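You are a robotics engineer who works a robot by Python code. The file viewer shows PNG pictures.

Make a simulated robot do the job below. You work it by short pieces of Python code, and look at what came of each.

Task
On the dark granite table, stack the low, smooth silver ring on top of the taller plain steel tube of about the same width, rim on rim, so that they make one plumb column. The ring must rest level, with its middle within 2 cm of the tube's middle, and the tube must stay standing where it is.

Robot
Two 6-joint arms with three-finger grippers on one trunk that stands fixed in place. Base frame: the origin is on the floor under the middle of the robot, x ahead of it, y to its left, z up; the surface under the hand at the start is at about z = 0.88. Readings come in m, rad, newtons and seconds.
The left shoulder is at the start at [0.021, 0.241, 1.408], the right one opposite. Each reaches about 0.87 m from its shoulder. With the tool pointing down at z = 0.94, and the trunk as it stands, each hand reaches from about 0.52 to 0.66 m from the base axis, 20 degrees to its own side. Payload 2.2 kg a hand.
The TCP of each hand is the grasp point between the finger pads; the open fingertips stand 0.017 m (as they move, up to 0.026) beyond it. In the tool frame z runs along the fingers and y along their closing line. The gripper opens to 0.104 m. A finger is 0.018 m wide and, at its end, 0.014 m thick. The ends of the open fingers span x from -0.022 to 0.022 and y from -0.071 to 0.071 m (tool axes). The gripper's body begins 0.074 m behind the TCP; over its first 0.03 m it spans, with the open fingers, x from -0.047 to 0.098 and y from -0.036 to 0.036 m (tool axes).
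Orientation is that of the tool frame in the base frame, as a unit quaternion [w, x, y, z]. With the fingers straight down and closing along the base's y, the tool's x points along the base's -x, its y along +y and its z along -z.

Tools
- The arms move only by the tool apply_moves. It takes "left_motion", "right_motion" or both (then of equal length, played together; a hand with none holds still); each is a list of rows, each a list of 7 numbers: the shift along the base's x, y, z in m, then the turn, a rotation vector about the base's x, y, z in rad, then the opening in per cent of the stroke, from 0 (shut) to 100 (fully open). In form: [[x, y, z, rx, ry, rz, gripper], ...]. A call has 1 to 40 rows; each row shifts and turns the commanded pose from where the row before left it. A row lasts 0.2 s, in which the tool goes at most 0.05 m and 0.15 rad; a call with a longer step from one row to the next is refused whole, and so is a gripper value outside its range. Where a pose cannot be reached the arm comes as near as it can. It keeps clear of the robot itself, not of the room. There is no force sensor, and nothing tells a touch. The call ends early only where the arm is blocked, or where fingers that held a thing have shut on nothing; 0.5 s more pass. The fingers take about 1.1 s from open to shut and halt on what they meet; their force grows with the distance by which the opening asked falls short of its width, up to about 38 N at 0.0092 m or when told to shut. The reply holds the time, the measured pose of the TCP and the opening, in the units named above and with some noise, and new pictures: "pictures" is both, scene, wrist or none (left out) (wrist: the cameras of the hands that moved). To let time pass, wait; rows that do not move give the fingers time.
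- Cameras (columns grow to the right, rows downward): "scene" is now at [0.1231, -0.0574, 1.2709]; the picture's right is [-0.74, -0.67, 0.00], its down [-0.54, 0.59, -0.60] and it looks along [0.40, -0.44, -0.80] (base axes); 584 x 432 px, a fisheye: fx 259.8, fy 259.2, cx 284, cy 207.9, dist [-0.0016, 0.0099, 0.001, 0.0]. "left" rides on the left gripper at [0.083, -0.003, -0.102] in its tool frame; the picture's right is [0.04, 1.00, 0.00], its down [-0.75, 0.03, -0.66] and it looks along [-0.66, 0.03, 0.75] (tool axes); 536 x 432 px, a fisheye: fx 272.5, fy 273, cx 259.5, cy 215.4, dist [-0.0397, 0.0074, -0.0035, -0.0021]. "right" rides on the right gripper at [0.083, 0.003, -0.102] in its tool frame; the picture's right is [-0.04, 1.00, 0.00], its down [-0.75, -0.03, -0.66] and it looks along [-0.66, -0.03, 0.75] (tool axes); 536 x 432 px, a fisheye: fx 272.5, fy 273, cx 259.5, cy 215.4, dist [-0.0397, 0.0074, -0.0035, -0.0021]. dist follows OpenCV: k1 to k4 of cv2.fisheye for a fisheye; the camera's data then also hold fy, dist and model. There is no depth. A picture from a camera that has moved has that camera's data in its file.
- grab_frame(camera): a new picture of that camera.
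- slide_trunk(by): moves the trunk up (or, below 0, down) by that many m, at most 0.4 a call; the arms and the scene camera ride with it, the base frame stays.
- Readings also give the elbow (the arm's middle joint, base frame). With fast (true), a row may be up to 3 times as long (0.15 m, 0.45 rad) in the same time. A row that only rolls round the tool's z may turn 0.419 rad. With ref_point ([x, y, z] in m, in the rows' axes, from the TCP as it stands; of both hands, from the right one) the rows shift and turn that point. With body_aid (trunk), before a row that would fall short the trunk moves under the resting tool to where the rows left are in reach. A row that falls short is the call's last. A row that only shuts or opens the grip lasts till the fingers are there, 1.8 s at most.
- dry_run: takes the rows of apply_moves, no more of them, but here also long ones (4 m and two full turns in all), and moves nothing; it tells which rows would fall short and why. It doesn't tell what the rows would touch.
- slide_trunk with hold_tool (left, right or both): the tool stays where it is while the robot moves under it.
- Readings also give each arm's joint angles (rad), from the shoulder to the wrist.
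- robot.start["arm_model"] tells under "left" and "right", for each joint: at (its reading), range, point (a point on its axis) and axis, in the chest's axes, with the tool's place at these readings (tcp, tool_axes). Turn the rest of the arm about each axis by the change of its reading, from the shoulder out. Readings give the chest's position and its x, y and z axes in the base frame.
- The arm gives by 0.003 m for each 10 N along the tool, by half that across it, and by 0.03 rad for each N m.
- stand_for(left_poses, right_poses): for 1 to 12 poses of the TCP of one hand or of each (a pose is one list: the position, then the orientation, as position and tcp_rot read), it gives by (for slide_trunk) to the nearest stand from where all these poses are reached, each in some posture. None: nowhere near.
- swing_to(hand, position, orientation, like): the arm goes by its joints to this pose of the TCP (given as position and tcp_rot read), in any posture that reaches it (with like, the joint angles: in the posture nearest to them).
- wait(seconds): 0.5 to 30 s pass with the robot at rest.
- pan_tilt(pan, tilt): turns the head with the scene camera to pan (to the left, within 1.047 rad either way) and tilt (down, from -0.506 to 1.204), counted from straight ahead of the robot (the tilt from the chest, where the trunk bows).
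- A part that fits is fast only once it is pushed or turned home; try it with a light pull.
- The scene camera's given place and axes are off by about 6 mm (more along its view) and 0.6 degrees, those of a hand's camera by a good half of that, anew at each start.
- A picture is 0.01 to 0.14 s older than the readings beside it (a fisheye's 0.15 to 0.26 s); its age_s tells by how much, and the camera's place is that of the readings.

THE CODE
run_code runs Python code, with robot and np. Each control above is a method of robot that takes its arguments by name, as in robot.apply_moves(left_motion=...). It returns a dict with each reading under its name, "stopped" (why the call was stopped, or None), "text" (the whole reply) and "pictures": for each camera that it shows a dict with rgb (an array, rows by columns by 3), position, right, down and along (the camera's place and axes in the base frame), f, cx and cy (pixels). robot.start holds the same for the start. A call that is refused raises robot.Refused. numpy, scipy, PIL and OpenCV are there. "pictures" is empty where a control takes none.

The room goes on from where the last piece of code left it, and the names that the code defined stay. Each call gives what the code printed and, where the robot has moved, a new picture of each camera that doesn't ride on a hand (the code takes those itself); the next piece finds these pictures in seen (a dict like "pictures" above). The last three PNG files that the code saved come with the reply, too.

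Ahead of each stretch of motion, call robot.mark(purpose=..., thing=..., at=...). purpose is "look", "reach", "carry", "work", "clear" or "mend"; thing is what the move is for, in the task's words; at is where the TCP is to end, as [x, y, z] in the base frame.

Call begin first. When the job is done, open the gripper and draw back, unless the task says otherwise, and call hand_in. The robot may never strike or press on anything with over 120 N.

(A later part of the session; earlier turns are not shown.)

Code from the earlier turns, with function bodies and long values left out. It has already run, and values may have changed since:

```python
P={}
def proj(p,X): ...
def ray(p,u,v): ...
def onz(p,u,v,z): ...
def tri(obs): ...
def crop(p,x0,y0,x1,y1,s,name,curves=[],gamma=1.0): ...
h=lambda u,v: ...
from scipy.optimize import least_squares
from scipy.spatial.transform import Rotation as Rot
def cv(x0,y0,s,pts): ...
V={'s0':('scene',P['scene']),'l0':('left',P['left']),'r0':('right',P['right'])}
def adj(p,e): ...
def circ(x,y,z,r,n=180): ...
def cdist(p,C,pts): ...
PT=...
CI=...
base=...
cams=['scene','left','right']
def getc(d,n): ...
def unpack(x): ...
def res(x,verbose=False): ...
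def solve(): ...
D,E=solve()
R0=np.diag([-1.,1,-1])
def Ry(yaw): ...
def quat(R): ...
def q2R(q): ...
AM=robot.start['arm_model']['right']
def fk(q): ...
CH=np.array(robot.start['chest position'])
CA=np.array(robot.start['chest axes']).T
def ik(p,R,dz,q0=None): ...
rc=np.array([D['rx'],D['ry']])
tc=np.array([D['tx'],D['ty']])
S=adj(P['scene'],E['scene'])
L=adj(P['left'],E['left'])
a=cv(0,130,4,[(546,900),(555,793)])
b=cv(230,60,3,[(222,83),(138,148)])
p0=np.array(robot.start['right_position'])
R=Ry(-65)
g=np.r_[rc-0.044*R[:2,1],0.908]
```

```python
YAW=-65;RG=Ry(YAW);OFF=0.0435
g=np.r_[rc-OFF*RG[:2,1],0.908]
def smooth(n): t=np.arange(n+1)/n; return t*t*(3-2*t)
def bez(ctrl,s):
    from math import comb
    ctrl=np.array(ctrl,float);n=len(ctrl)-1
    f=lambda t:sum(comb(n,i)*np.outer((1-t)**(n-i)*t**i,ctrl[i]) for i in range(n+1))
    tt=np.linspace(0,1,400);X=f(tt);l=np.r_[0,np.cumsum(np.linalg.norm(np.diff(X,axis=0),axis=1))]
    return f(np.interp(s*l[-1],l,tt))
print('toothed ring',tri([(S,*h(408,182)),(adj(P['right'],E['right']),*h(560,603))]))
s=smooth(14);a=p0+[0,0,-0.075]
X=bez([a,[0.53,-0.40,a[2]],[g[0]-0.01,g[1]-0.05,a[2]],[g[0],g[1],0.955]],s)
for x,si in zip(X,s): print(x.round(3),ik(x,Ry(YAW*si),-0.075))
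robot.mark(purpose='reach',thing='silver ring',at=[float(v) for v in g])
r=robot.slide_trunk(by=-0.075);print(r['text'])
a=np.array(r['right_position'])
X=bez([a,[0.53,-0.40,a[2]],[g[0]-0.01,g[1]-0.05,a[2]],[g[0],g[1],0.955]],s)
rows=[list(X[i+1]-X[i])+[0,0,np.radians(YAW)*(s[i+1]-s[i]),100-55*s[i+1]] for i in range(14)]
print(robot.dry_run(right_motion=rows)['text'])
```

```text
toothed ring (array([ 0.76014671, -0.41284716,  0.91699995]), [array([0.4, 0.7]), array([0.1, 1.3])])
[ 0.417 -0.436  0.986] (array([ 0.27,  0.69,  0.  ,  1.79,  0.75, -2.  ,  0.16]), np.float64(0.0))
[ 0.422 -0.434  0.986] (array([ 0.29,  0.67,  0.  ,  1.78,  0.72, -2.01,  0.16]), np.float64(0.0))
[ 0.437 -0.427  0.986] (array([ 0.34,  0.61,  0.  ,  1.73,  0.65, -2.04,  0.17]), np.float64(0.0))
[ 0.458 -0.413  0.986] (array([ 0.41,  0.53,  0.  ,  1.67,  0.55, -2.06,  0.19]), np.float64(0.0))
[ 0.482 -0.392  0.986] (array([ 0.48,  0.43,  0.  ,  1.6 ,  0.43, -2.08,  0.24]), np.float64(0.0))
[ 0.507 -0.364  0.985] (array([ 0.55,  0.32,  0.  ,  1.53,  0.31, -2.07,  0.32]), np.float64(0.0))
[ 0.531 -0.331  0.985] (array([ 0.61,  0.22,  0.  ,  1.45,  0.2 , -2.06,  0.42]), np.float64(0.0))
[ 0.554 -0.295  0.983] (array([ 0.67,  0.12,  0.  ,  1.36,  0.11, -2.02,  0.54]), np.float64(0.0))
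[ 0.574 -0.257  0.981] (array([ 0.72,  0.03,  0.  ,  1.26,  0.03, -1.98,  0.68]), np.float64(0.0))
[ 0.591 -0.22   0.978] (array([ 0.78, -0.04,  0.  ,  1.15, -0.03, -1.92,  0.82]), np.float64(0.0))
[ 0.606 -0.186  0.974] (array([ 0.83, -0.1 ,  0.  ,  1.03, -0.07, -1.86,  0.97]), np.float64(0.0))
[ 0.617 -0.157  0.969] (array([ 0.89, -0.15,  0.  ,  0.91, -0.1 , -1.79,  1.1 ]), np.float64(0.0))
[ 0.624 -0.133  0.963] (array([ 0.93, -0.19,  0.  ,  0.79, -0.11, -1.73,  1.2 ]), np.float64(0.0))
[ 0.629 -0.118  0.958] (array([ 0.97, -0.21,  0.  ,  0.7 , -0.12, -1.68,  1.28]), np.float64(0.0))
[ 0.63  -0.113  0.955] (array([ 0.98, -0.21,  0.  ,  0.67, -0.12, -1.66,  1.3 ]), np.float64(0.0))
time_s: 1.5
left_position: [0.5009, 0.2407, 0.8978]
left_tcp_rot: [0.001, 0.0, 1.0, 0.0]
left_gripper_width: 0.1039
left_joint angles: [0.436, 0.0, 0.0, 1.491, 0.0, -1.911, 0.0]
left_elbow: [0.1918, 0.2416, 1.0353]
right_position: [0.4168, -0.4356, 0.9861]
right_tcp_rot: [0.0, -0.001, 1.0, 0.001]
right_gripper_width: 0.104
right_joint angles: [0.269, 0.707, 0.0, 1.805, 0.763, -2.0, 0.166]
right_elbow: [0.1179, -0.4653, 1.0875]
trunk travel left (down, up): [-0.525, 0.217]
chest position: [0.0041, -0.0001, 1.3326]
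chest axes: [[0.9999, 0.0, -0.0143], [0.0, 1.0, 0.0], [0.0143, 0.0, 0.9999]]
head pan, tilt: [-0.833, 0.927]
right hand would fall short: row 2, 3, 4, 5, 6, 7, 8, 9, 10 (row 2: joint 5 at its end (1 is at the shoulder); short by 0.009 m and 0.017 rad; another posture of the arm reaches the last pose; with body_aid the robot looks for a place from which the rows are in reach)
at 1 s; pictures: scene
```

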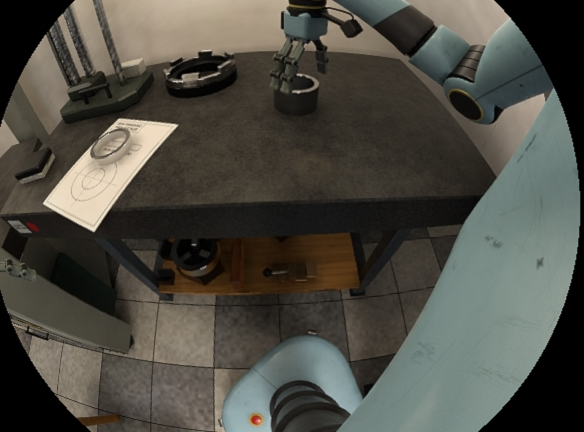

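```python
CH=np.array(r['chest position']);CA=np.array(r['chest axes']).T
print(ik(a,q2R(r['right_tcp_rot']),0))
for z in [0.95,0.986]:
    print('z',z,' x=',np.arange(0.42,0.65,0.03).round(2))
    for y in np.arange(-0.1,-0.53,-0.05):
        print(round(y,2),[float(ik(np.array([x,y,z]),Ry(-40),0)[0][5]) for x in np.arange(0.42,0.65,0.03)])
def grab(c,n=5):
    fr=[robot.grab_frame(camera=c)['pictures'][c] for i in range(n)]
    p=dict(fr[-1]); p['rgb']=np.mean([f['rgb'] for f in fr],0).round().astype(np.uint8);return p
V['r1']=('right',grab('right'));V['s1']=('scene',grab('scene'))
Q=lambda k:adj(V[k][1],E[V[k][0]])
cu=lambda ns,st=3:[(getc(D,n)[::st],(255,0,0) if n[1]!='b' else (0,255,0)) for n in ns]
crop(Q('r1'),0,0,536,432,2,'a.png',cu(['to','ti','tb','tbi','ro','ri','rb']),gamma=0.7)
crop(Q('r1'),135,120,295,280,6,'b.png',gamma=0.7)
```

```text
(array([ 0.27,  0.7 ,  0.  ,  1.8 ,  0.76, -2.  ,  0.16]), np.float64(0.0))
z 0.95  x= [0.42 0.45 0.48 0.51 0.54 0.57 0.6  0.63]
-0.1 [-2.02, -2.02, -2.0, -1.97, -1.92, -1.85, -1.77, -1.64]
-0.15 [-2.1, -2.08, -2.05, -2.01, -1.96, -1.89, -1.81, -1.69]
-0.2 [-2.16, -2.12, -2.08, -2.04, -1.98, -1.91, -1.83, -1.72]
-0.25 [-2.17, -2.13, -2.09, -2.04, -1.98, -1.92, -1.83, -1.72]
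-0.3 [-2.14, -2.11, -2.07, -2.03, -1.97, -1.91, -1.82, -1.71]
-0.35 [-2.08, -2.06, -2.04, -2.0, -1.94, -1.88, -1.79, -1.67]
-0.4 [-1.99, -2.0, -1.98, -1.95, -1.9, -1.84, -1.75, -1.61]
-0.45 [-1.9, -1.92, -1.92, -1.9, -1.85, -1.78, -1.68, -1.4]
-0.5 [-1.82, -1.85, -1.86, -1.83, -1.79, -1.71, -1.56, -1.38]
z 0.986  x= [0.42 0.45 0.48 0.51 0.54 0.57 0.6  0.63]
-0.1 [-2.11, -2.11, -2.09, -2.06, -2.01, -1.94, -1.86, -1.74]
-0.15 [-2.2, -2.18, -2.15, -2.1, -2.05, -1.98, -1.9, -1.79]
-0.2 [-2.26, -2.22, -2.18, -2.13, -2.07, -2.0, -1.92, -1.81]
-0.25 [-2.28, -2.24, -2.19, -2.14, -2.08, -2.01, -1.92, -1.82]
-0.3 [-2.24, -2.21, -2.17, -2.12, -2.06, -2.0, -1.91, -1.81]
-0.35 [-2.17, -2.16, -2.13, -2.09, -2.04, -1.97, -1.89, -1.78]
-0.4 [-2.07, -2.08, -2.07, -2.04, -1.99, -1.93, -1.84, -1.72]
-0.45 [-1.97, -2.0, -2.0, -1.98, -1.94, -1.87, -1.78, -1.61]
-0.5 [-1.88, -1.93, -1.94, -1.92, -1.88, -1.8, -1.68, -1.45]
at 1 s; pictures: a.png, b.png
```

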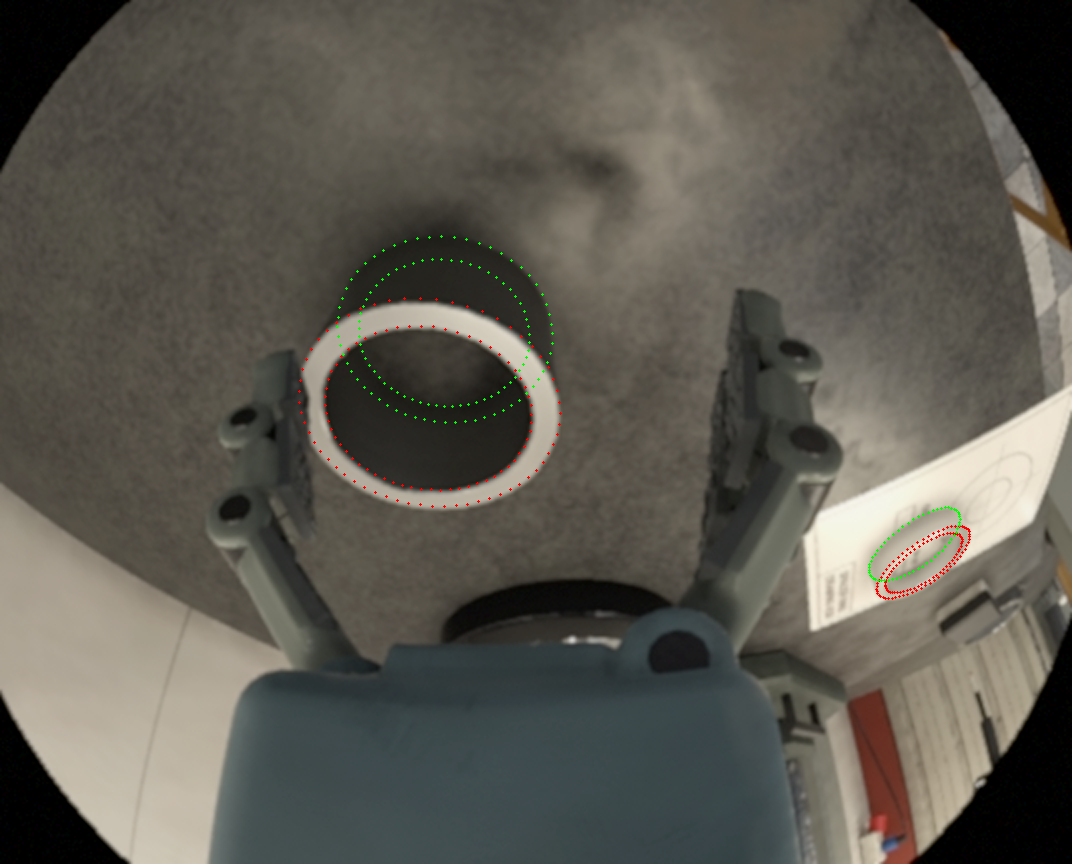

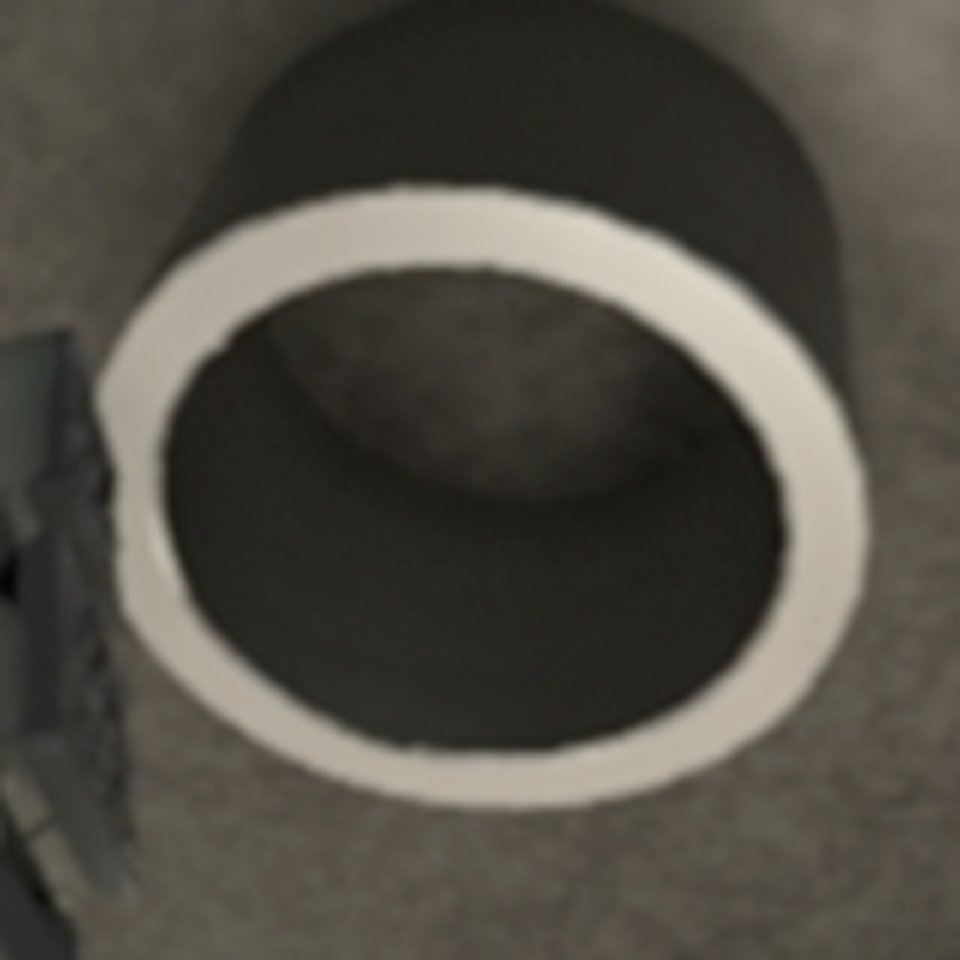

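```python
CI+=[('to','r1',cv(135,120,6,[(430,184),(570,205),(700,268),(810,377),(862,480),(866,560),(810,680),(690,775),(520,812),(370,790),(230,718),(140,635),(115,350),(180,267),(300,205)])),
     ('ti','r1',cv(135,120,6,[(450,265),(580,292),(700,367),(772,460),(787,535),(750,638),(660,715),(520,752),(360,728),(240,655),(180,560),(163,475),(200,367),(320,287)])),
     ('tb','r1',cv(135,120,6,[(700,50),(790,140),(830,220),(350,35),(265,100)]))]
def mkrows(Xs,Rs,gs):
    return [[float(v) for v in np.r_[Xs[i+1]-Xs[i],Rot.from_matrix(Rs[i+1]@Rs[i].T).as_rotvec(),gs[i+1]]] for i in range(len(Xs)-1)]
s=smooth(14)
X=bez([a,[0.53,-0.41,a[2]],[g[0]-0.01,g[1]-0.07,a[2]-0.005],[g[0],g[1],0.95]],s)
Rs=[Rot.from_rotvec([0,-0.11*6.75*si*(1-si)**2,0]).as_matrix()@Ry(YAW*si) for si in s]
print([float(ik(x,R,0)[0][5]) for x,R in zip(X,Rs)])
rows=mkrows(X,Rs,100-57*s)
t=robot.dry_run(right_motion=rows+[[0,0,-0.042,0,0,0,43]])['text'];print(t)
if 'short' not in t:
    r=robot.apply_moves(right_motion=rows);print(r['text'])
    cmd=X[-1].copy()
    V['r2']=('right',grab('right'));V['s2']=('scene',grab('scene'))
    crop(Q('r2'),0,0,536,432,2,'a.png',cu(['to','ti','tb','tbi','ro','ri','rb']))
    crop(Q('s2'),40,40,200,200,6,'b.png',gamma=0.8)
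```

```text
[-2.0, -2.0, -1.99, -1.99, -1.99, -1.98, -1.98, -1.96, -1.93, -1.89, -1.84, -1.78, -1.72, -1.67, -1.65]
every row is in reach
time_s: 5.0
left_position: [0.5018, 0.2417, 0.8966]
left_tcp_rot: [0.0, 0.0, 1.0, 0.0]
left_gripper_width: 0.1039
left_joint angles: [0.435, 0.0, 0.0, 1.489, 0.0, -1.909, 0.0]
left_elbow: [0.1938, 0.2389, 1.0332]
right_position: [0.6287, -0.1139, 0.951]
right_tcp_rot: [0.0, 0.536, 0.844, -0.001]
right_gripper_width: 0.0453
right_joint angles: [0.967, -0.215, 0.0, 0.703, -0.126, -1.667, 1.295]
right_elbow: [0.3126, -0.1677, 1.165]
right joints allow a turn about the tool's z of: [1.571, -4.189]
trunk travel left (down, up): [-0.525, 0.217]
chest position: [0.0039, -0.0001, 1.3325]
chest axes: [[0.9999, 0.0, -0.0147], [0.0, 1.0, -0.0001], [0.0147, 0.0001, 0.9999]]
head pan, tilt: [-0.833, 0.927]
at 5 s; pictures: scene, a.png, b.png
```

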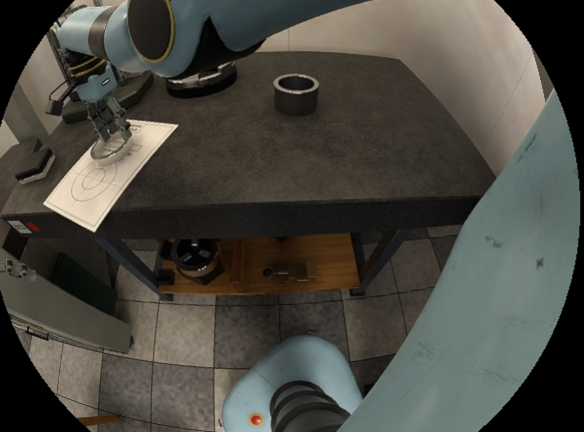

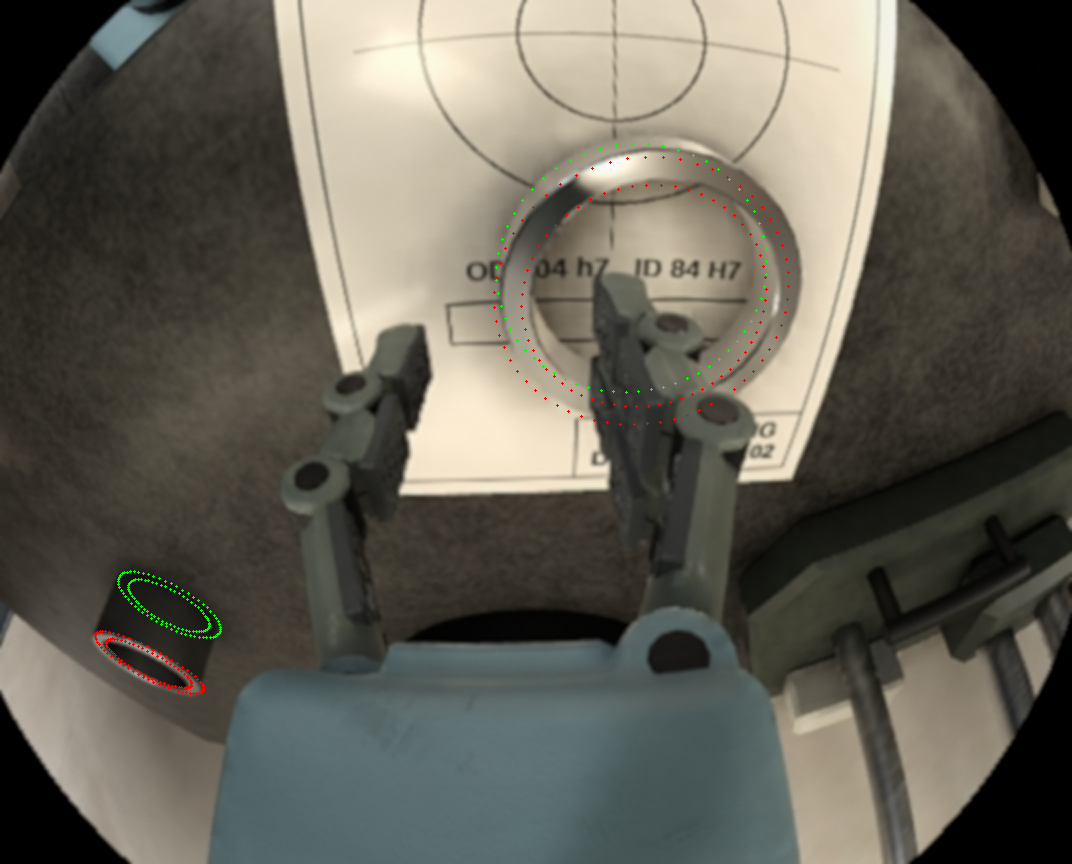

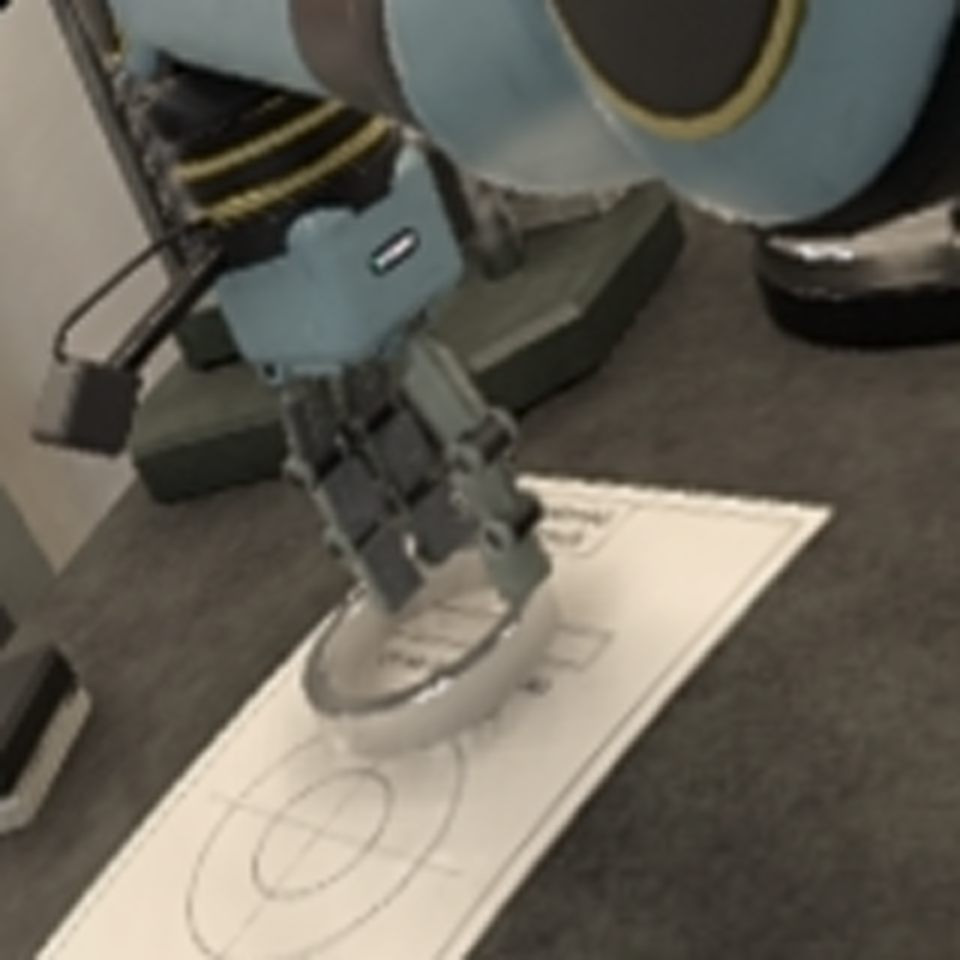

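```python
crop(Q('r2'),235,0,435,250,5,'a.png')
crop(Q('r2'),35,275,125,360,10,'b.png',gamma=0.7)
crop(Q('r1'),390,185,536,325,7,'c.png')
```

```text
at 5 s; pictures: a.png, b.png, c.png
```

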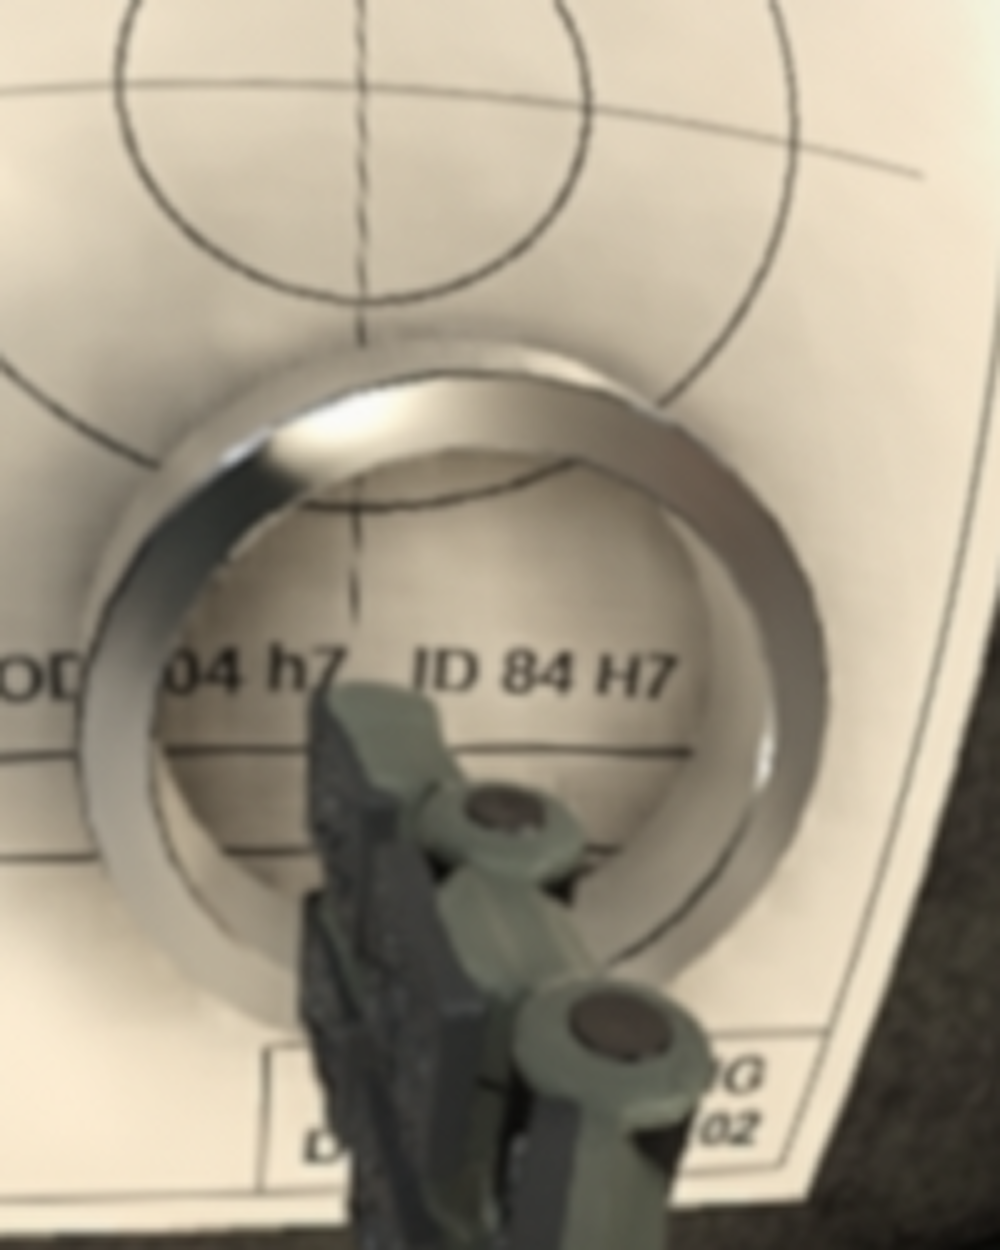

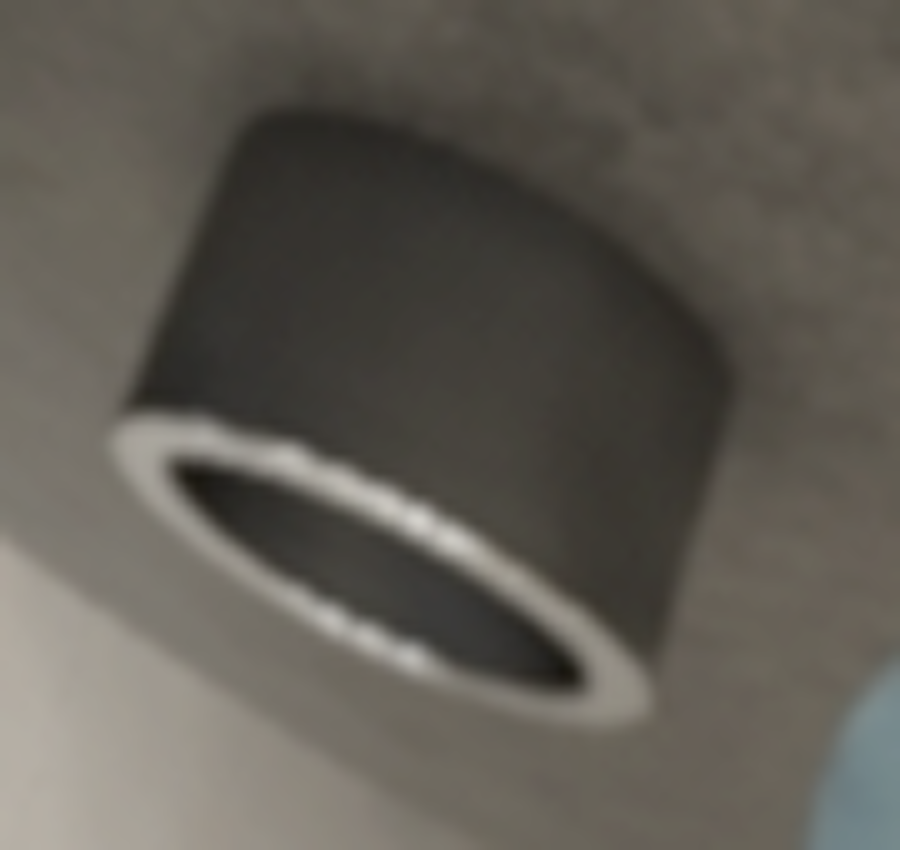

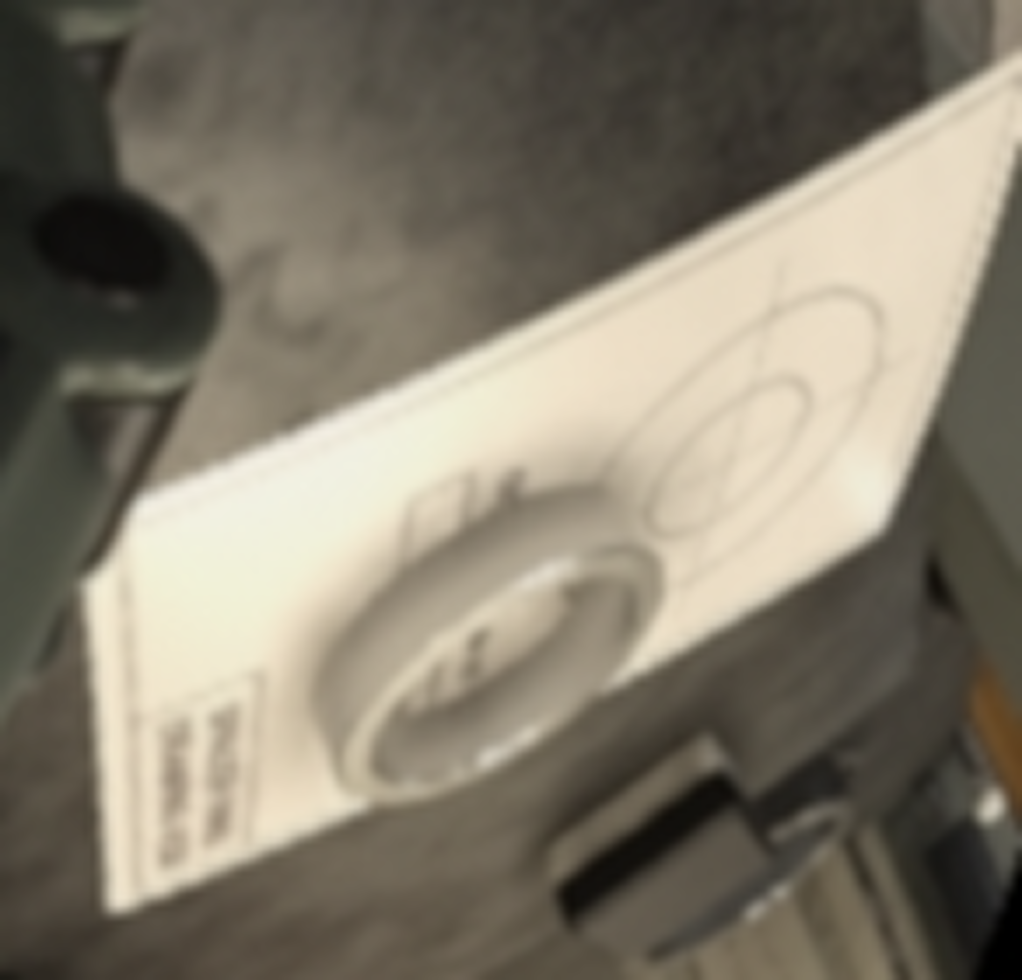

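```python
PT+=[('X','r2',cv(235,0,5,[(362,87)])),('C','r2',cv(235,0,5,[(806,1200)])),
     ('X','r1',cv(390,185,7,[(731,453)])),('C','r1',cv(390,185,7,[(107,917)])),('B','r1',cv(390,185,7,[(888,530)])),
     ('X','s2',cv(40,40,6,[(322,832)]))]
CI+=[('ro','r2',cv(235,0,5,[(460,372),(600,397),(720,463),(800,570),(830,710),(805,830),(740,935),(330,400),(200,482),(115,598),(80,740),(100,860),(190,985)])),
     ('ri','r2',cv(235,0,5,[(470,447),(580,461),(680,520),(750,610),(775,720),(750,815),(690,910),(630,955),(350,474),(230,555),(168,655),(152,750),(175,860),(240,945)])),
     ('rb','r2',cv(235,0,5,[(450,337),(362,347),(158,467),(560,357)])),
     ('rbi','r2',cv(235,0,5,[(712,660),(692,752),(615,851),(228,852),(162,750)])),
     ('to','r2',cv(35,275,10,[(108,440),(170,414),(330,466),(520,573),(630,660),(653,705),(600,729),(450,688),(270,602),(150,508)])),
     ('ti','r2',cv(35,275,10,[(168,468),(300,480),(470,572),(588,685),(500,683),(250,560)])),
     ('tb','r2',cv(35,275,10,[(300,107),(430,137),(580,220),(700,325)]))]
D,E=solve()
RQ=Q('r2');tp=np.array(r['right_position']);Rt=q2R(r['right_tcp_rot']);w=r['right_gripper_width']/2
def seg(a,b,n=12): return np.linspace(a,b,n)
tips=np.vstack([seg([.009,-w,.025],[.009,-w-.014,.025]),seg([.009,-w,.025],[-.009,-w,.025]),seg([.009,-w,.025],[.009,-w,0]),
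 seg([.022,w,.025],[.022,w+.014,.025]),seg([.022,w,.025],[.004,w,.025]),seg([-.022,w,.025],[-.004,w,.025]),seg([.022,w,.025],[.022,w,0])])
crop(RQ,140,50,420,280,4,'a.png',cu(['ro','ri','rb'])+[(tp+tips@Rt.T,(0,255,255))])
crop(Q('s2'),75,95,155,175,12,'b.png',cu(['ro','ri','rb'])+[(tp+tips@Rt.T,(0,255,255))])
```

```text
A s0 [-0.13 -0.28]
A r0 [ 0.37 -0.46]
A l0 [-0.02  0.18]
B s0 [-0.33  0.28]
B r0 [-0.29 -0.12]
C s0 [0.23 0.28]
C r0 [0.34 0.11]
C l0 [ 0.62 -0.53]
X s0 [-0.25 -0.16]
X r0 [-0.16  0.83]
X l0 [-0.17 -0.42]
X r2 [-0.34 -0.31]
C r2 [-0.    0.35]
X r1 [-0.19  1.14]
C r1 [-0.11 -0.05]
B r1 [-0.62 -0.36]
X s2 [-0.46 -0.29]
to r0 -0.32 0.34
ti r0 -0.11 0.48
tb r0 0.31 0.69
tbi r0 -0.42 0.4
to s0 -0.33 0.14
ti s0 0.27 0.18
tb s0 -0.08 0.21
ro s0 -0.11 0.15
ri s0 -0.13 0.3
rb s0 0.56 0.12
ro r0 -0.04 0.95
ri r0 -0.08 0.34
rb r0 0.17 0.15
ro l0 0.11 0.45
rb l0 0.13 0.22
to r1 -0.06 0.76
ti r1 0.21 0.53
tb r1 0.8 0.23
ro r2 -0.0 0.74
ri r2 -0.18 0.37
rb r2 -0.43 0.12
rbi r2 0.67 0.3
to r2 -0.4 0.39
ti r2 0.27 0.32
tb r2 -0.05 0.47
zt 0.8799 +- 0.0021
tx 0.4648 +- 0.001
ty -0.4713 +- 0.0008
tz 0.9376 +- 0.0021
tro 0.0496 +- 0.0002
tri 0.0394 +- 0.0001
rx 0.6728 +- 0.0009
ry -0.0949 +- 0.001
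rz 0.9019 +- 0.0021
rro 0.0511 +- 0.0002
rri 0.0418 +- 0.0002
Ax 0.4855 +- 0.0013
Ay 0.0219 +- 0.0015
Bx 0.6761 +- 0.0018
By 0.1125 +- 0.0021
Cx 0.8032 +- 0.001
Cy -0.1571 +- 0.0009
Xx 0.6244 +- 0.0011
Xy -0.0237 +- 0.0012
scene [-0.0004 -0.0028  0.0039 -0.0089  0.0034 -0.0013]
left [ 0.0001 -0.0008  0.0047  0.0047  0.0041 -0.0008]
right [ 0.0004  0.0039  0.0018 -0.0056  0.0038  0.0049]
at 5 s; pictures: a.png, b.png
```

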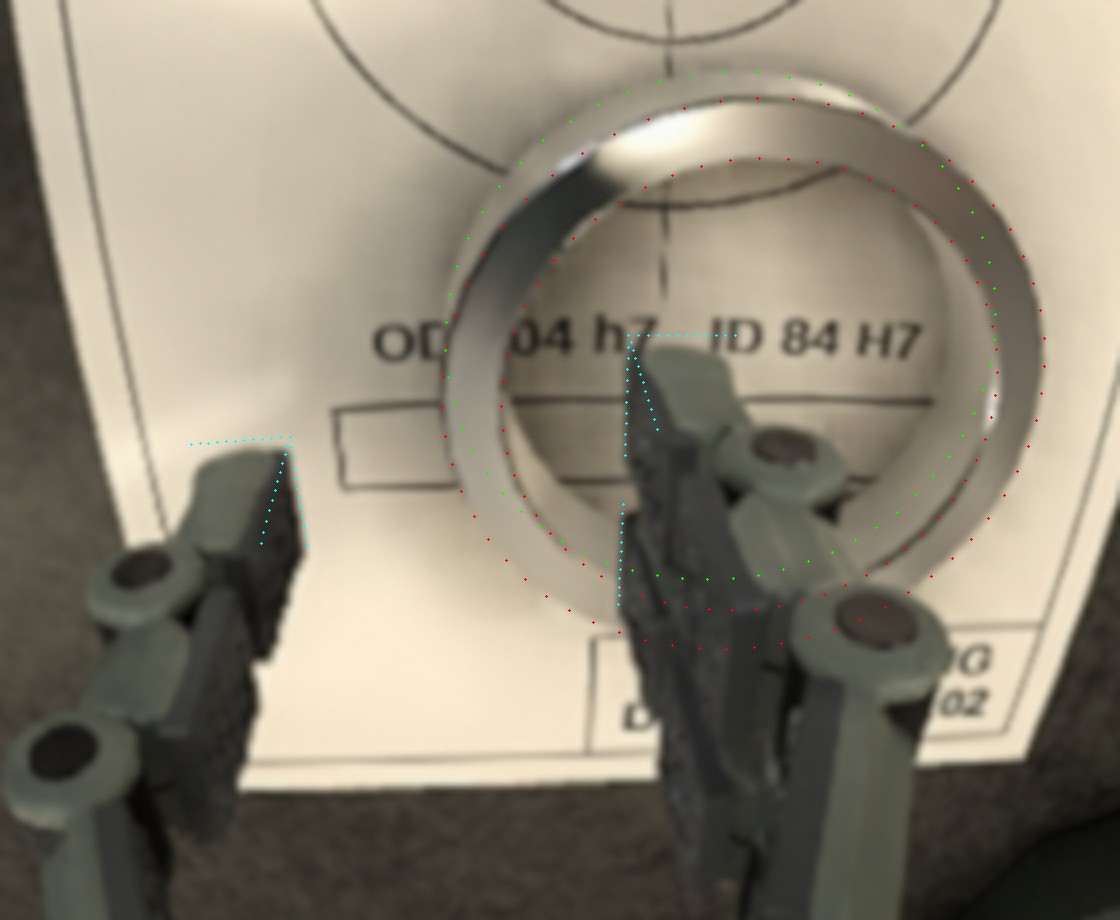

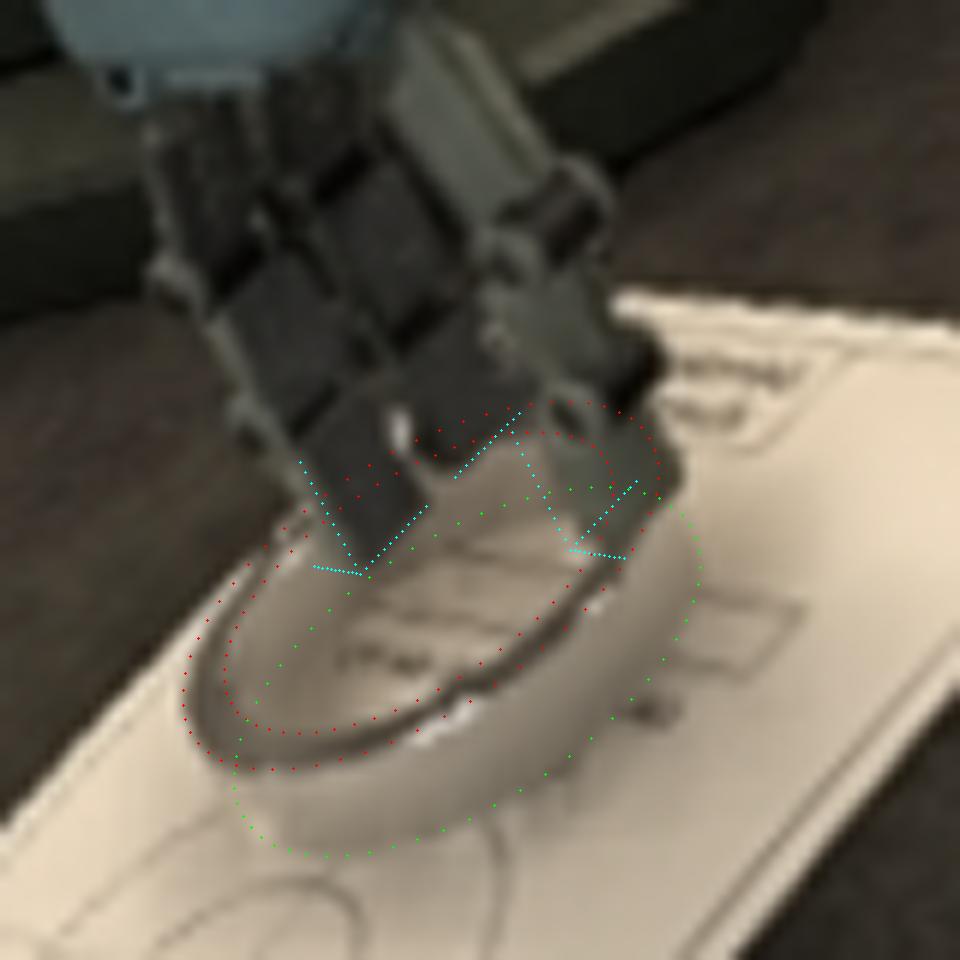

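```python
rc=np.array([D['rx'],D['ry']]);tc=np.array([D['tx'],D['ty']])
g=np.r_[rc-OFF*RG[:2,1],0.909]
cur=(cmd+tp)/2
s=smooth(5)
X=np.array([cur+np.r_[(g-cur)[:2]*min(1,2*si),(g-cur)[2]*si] for si in s])
rows=mkrows(X,[RG]*6,43-7*s)+[[0,0,0,0,0,0,0]]
robot.mark(purpose='reach',thing='silver ring',at=[float(v) for v in g])
r=robot.apply_moves(right_motion=rows);print(r['text'])
cmd=g.copy()
V['r3']=('right',grab('right'));V['s3']=('scene',grab('scene'))
rg=r
crop(Q('r3'),170,90,470,320,4,'a.png',cu(['ro','ri','rb']))
crop(Q('s3'),75,95,155,175,12,'b.png',cu(['ro','ri','rb']))
```

```text
time_s: 7.1
left_position: [0.5017, 0.2418, 0.8967]
left_tcp_rot: [0.0, 0.0, 1.0, 0.0]
left_gripper_width: 0.1039
left_joint angles: [0.435, 0.0, 0.0, 1.489, 0.0, -1.909, 0.0]
left_elbow: [0.1938, 0.2389, 1.0332]
right_position: [0.6309, -0.1124, 0.9073]
right_tcp_rot: [-0.001, 0.534, 0.845, 0.001]
right_gripper_width: 0.0151
right_joint angles: [1.016, -0.201, 0.0, 0.475, -0.105, -1.485, 1.307]
right_elbow: [0.3234, -0.1725, 1.176]
right joints allow a turn about the tool's z of: [1.571, -4.189]
trunk travel left (down, up): [-0.525, 0.217]
chest position: [0.0038, 0.0, 1.3325]
chest axes: [[0.9999, 0.0001, -0.0146], [-0.0001, 1.0, -0.0002], [0.0146, 0.0002, 0.9999]]
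head pan, tilt: [-0.833, 0.927]
at 7 s; pictures: scene, a.png, b.png
```

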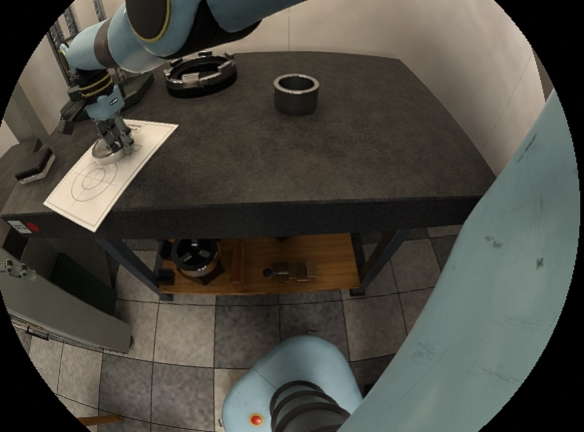

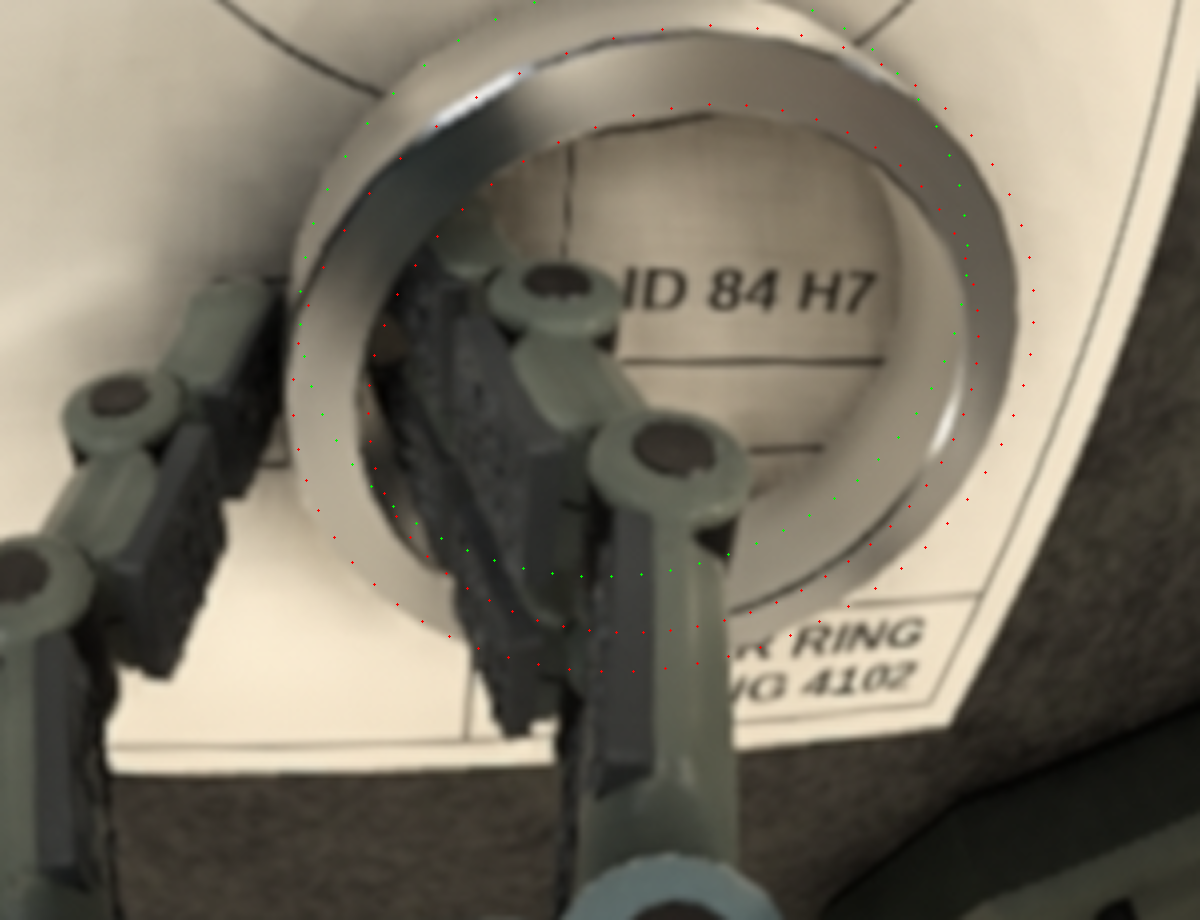

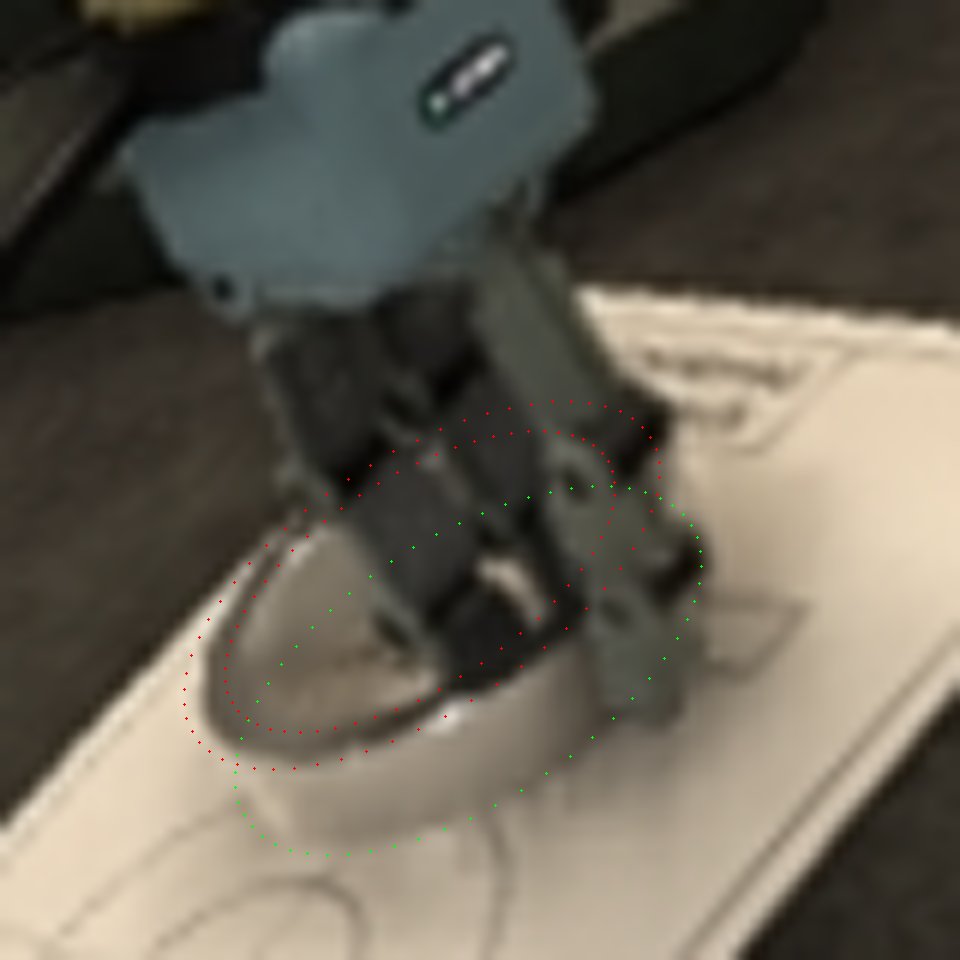

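```python
pl=np.r_[tc-OFF*RG[:2,1],g[2]+D['tz']-D['zt']]
robot.mark(purpose='carry',thing='silver ring',at=[float(v) for v in pl])
s=smooth(5)
e=cmd+[-0.012,-0.02,0.06]
X=bez([cmd,cmd+[0,0,0.04],e],s)
rows=mkrows(X,[RG]*6,0*s)
t=robot.dry_run(right_motion=rows)['text'];print(t)
r=robot.apply_moves(right_motion=rows);print(r['text']);cmd=e.copy();rl=r
V['r4']=('right',grab('right'));V['s4']=('scene',grab('scene'))
crop(Q('r3'),220,70,440,270,5,'a.png')
crop(Q('r4'),220,70,440,270,5,'b.png')
crop(Q('s4'),70,70,170,170,10,'c.png')
```

```text
every row is in reach
time_s: 8.6
left_position: [0.502, 0.2418, 0.8965]
left_tcp_rot: [0.0, 0.0, 1.0, 0.0]
left_gripper_width: 0.1039
left_joint angles: [0.435, 0.002, 0.0, 1.489, 0.0, -1.909, 0.0]
left_elbow: [0.1916, 0.2408, 1.0306]
right_position: [0.6182, -0.1328, 0.9681]
right_tcp_rot: [-0.002, 0.535, 0.845, -0.001]
right_gripper_width: 0.0151
right_joint angles: [0.913, -0.19, 0.0, 0.866, -0.119, -1.778, 1.255]
right_elbow: [0.306, -0.1739, 1.1473]
right joints allow a turn about the tool's z of: [1.745, -4.189]
trunk travel left (down, up): [-0.525, 0.217]
chest position: [0.0042, -0.0002, 1.3325]
chest axes: [[0.9999, 0.0, -0.015], [0.0, 1.0, 0.0], [0.015, 0.0, 0.9999]]
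head pan, tilt: [-0.833, 0.927]
at 9 s; pictures: scene, a.png, b.png, c.png
```

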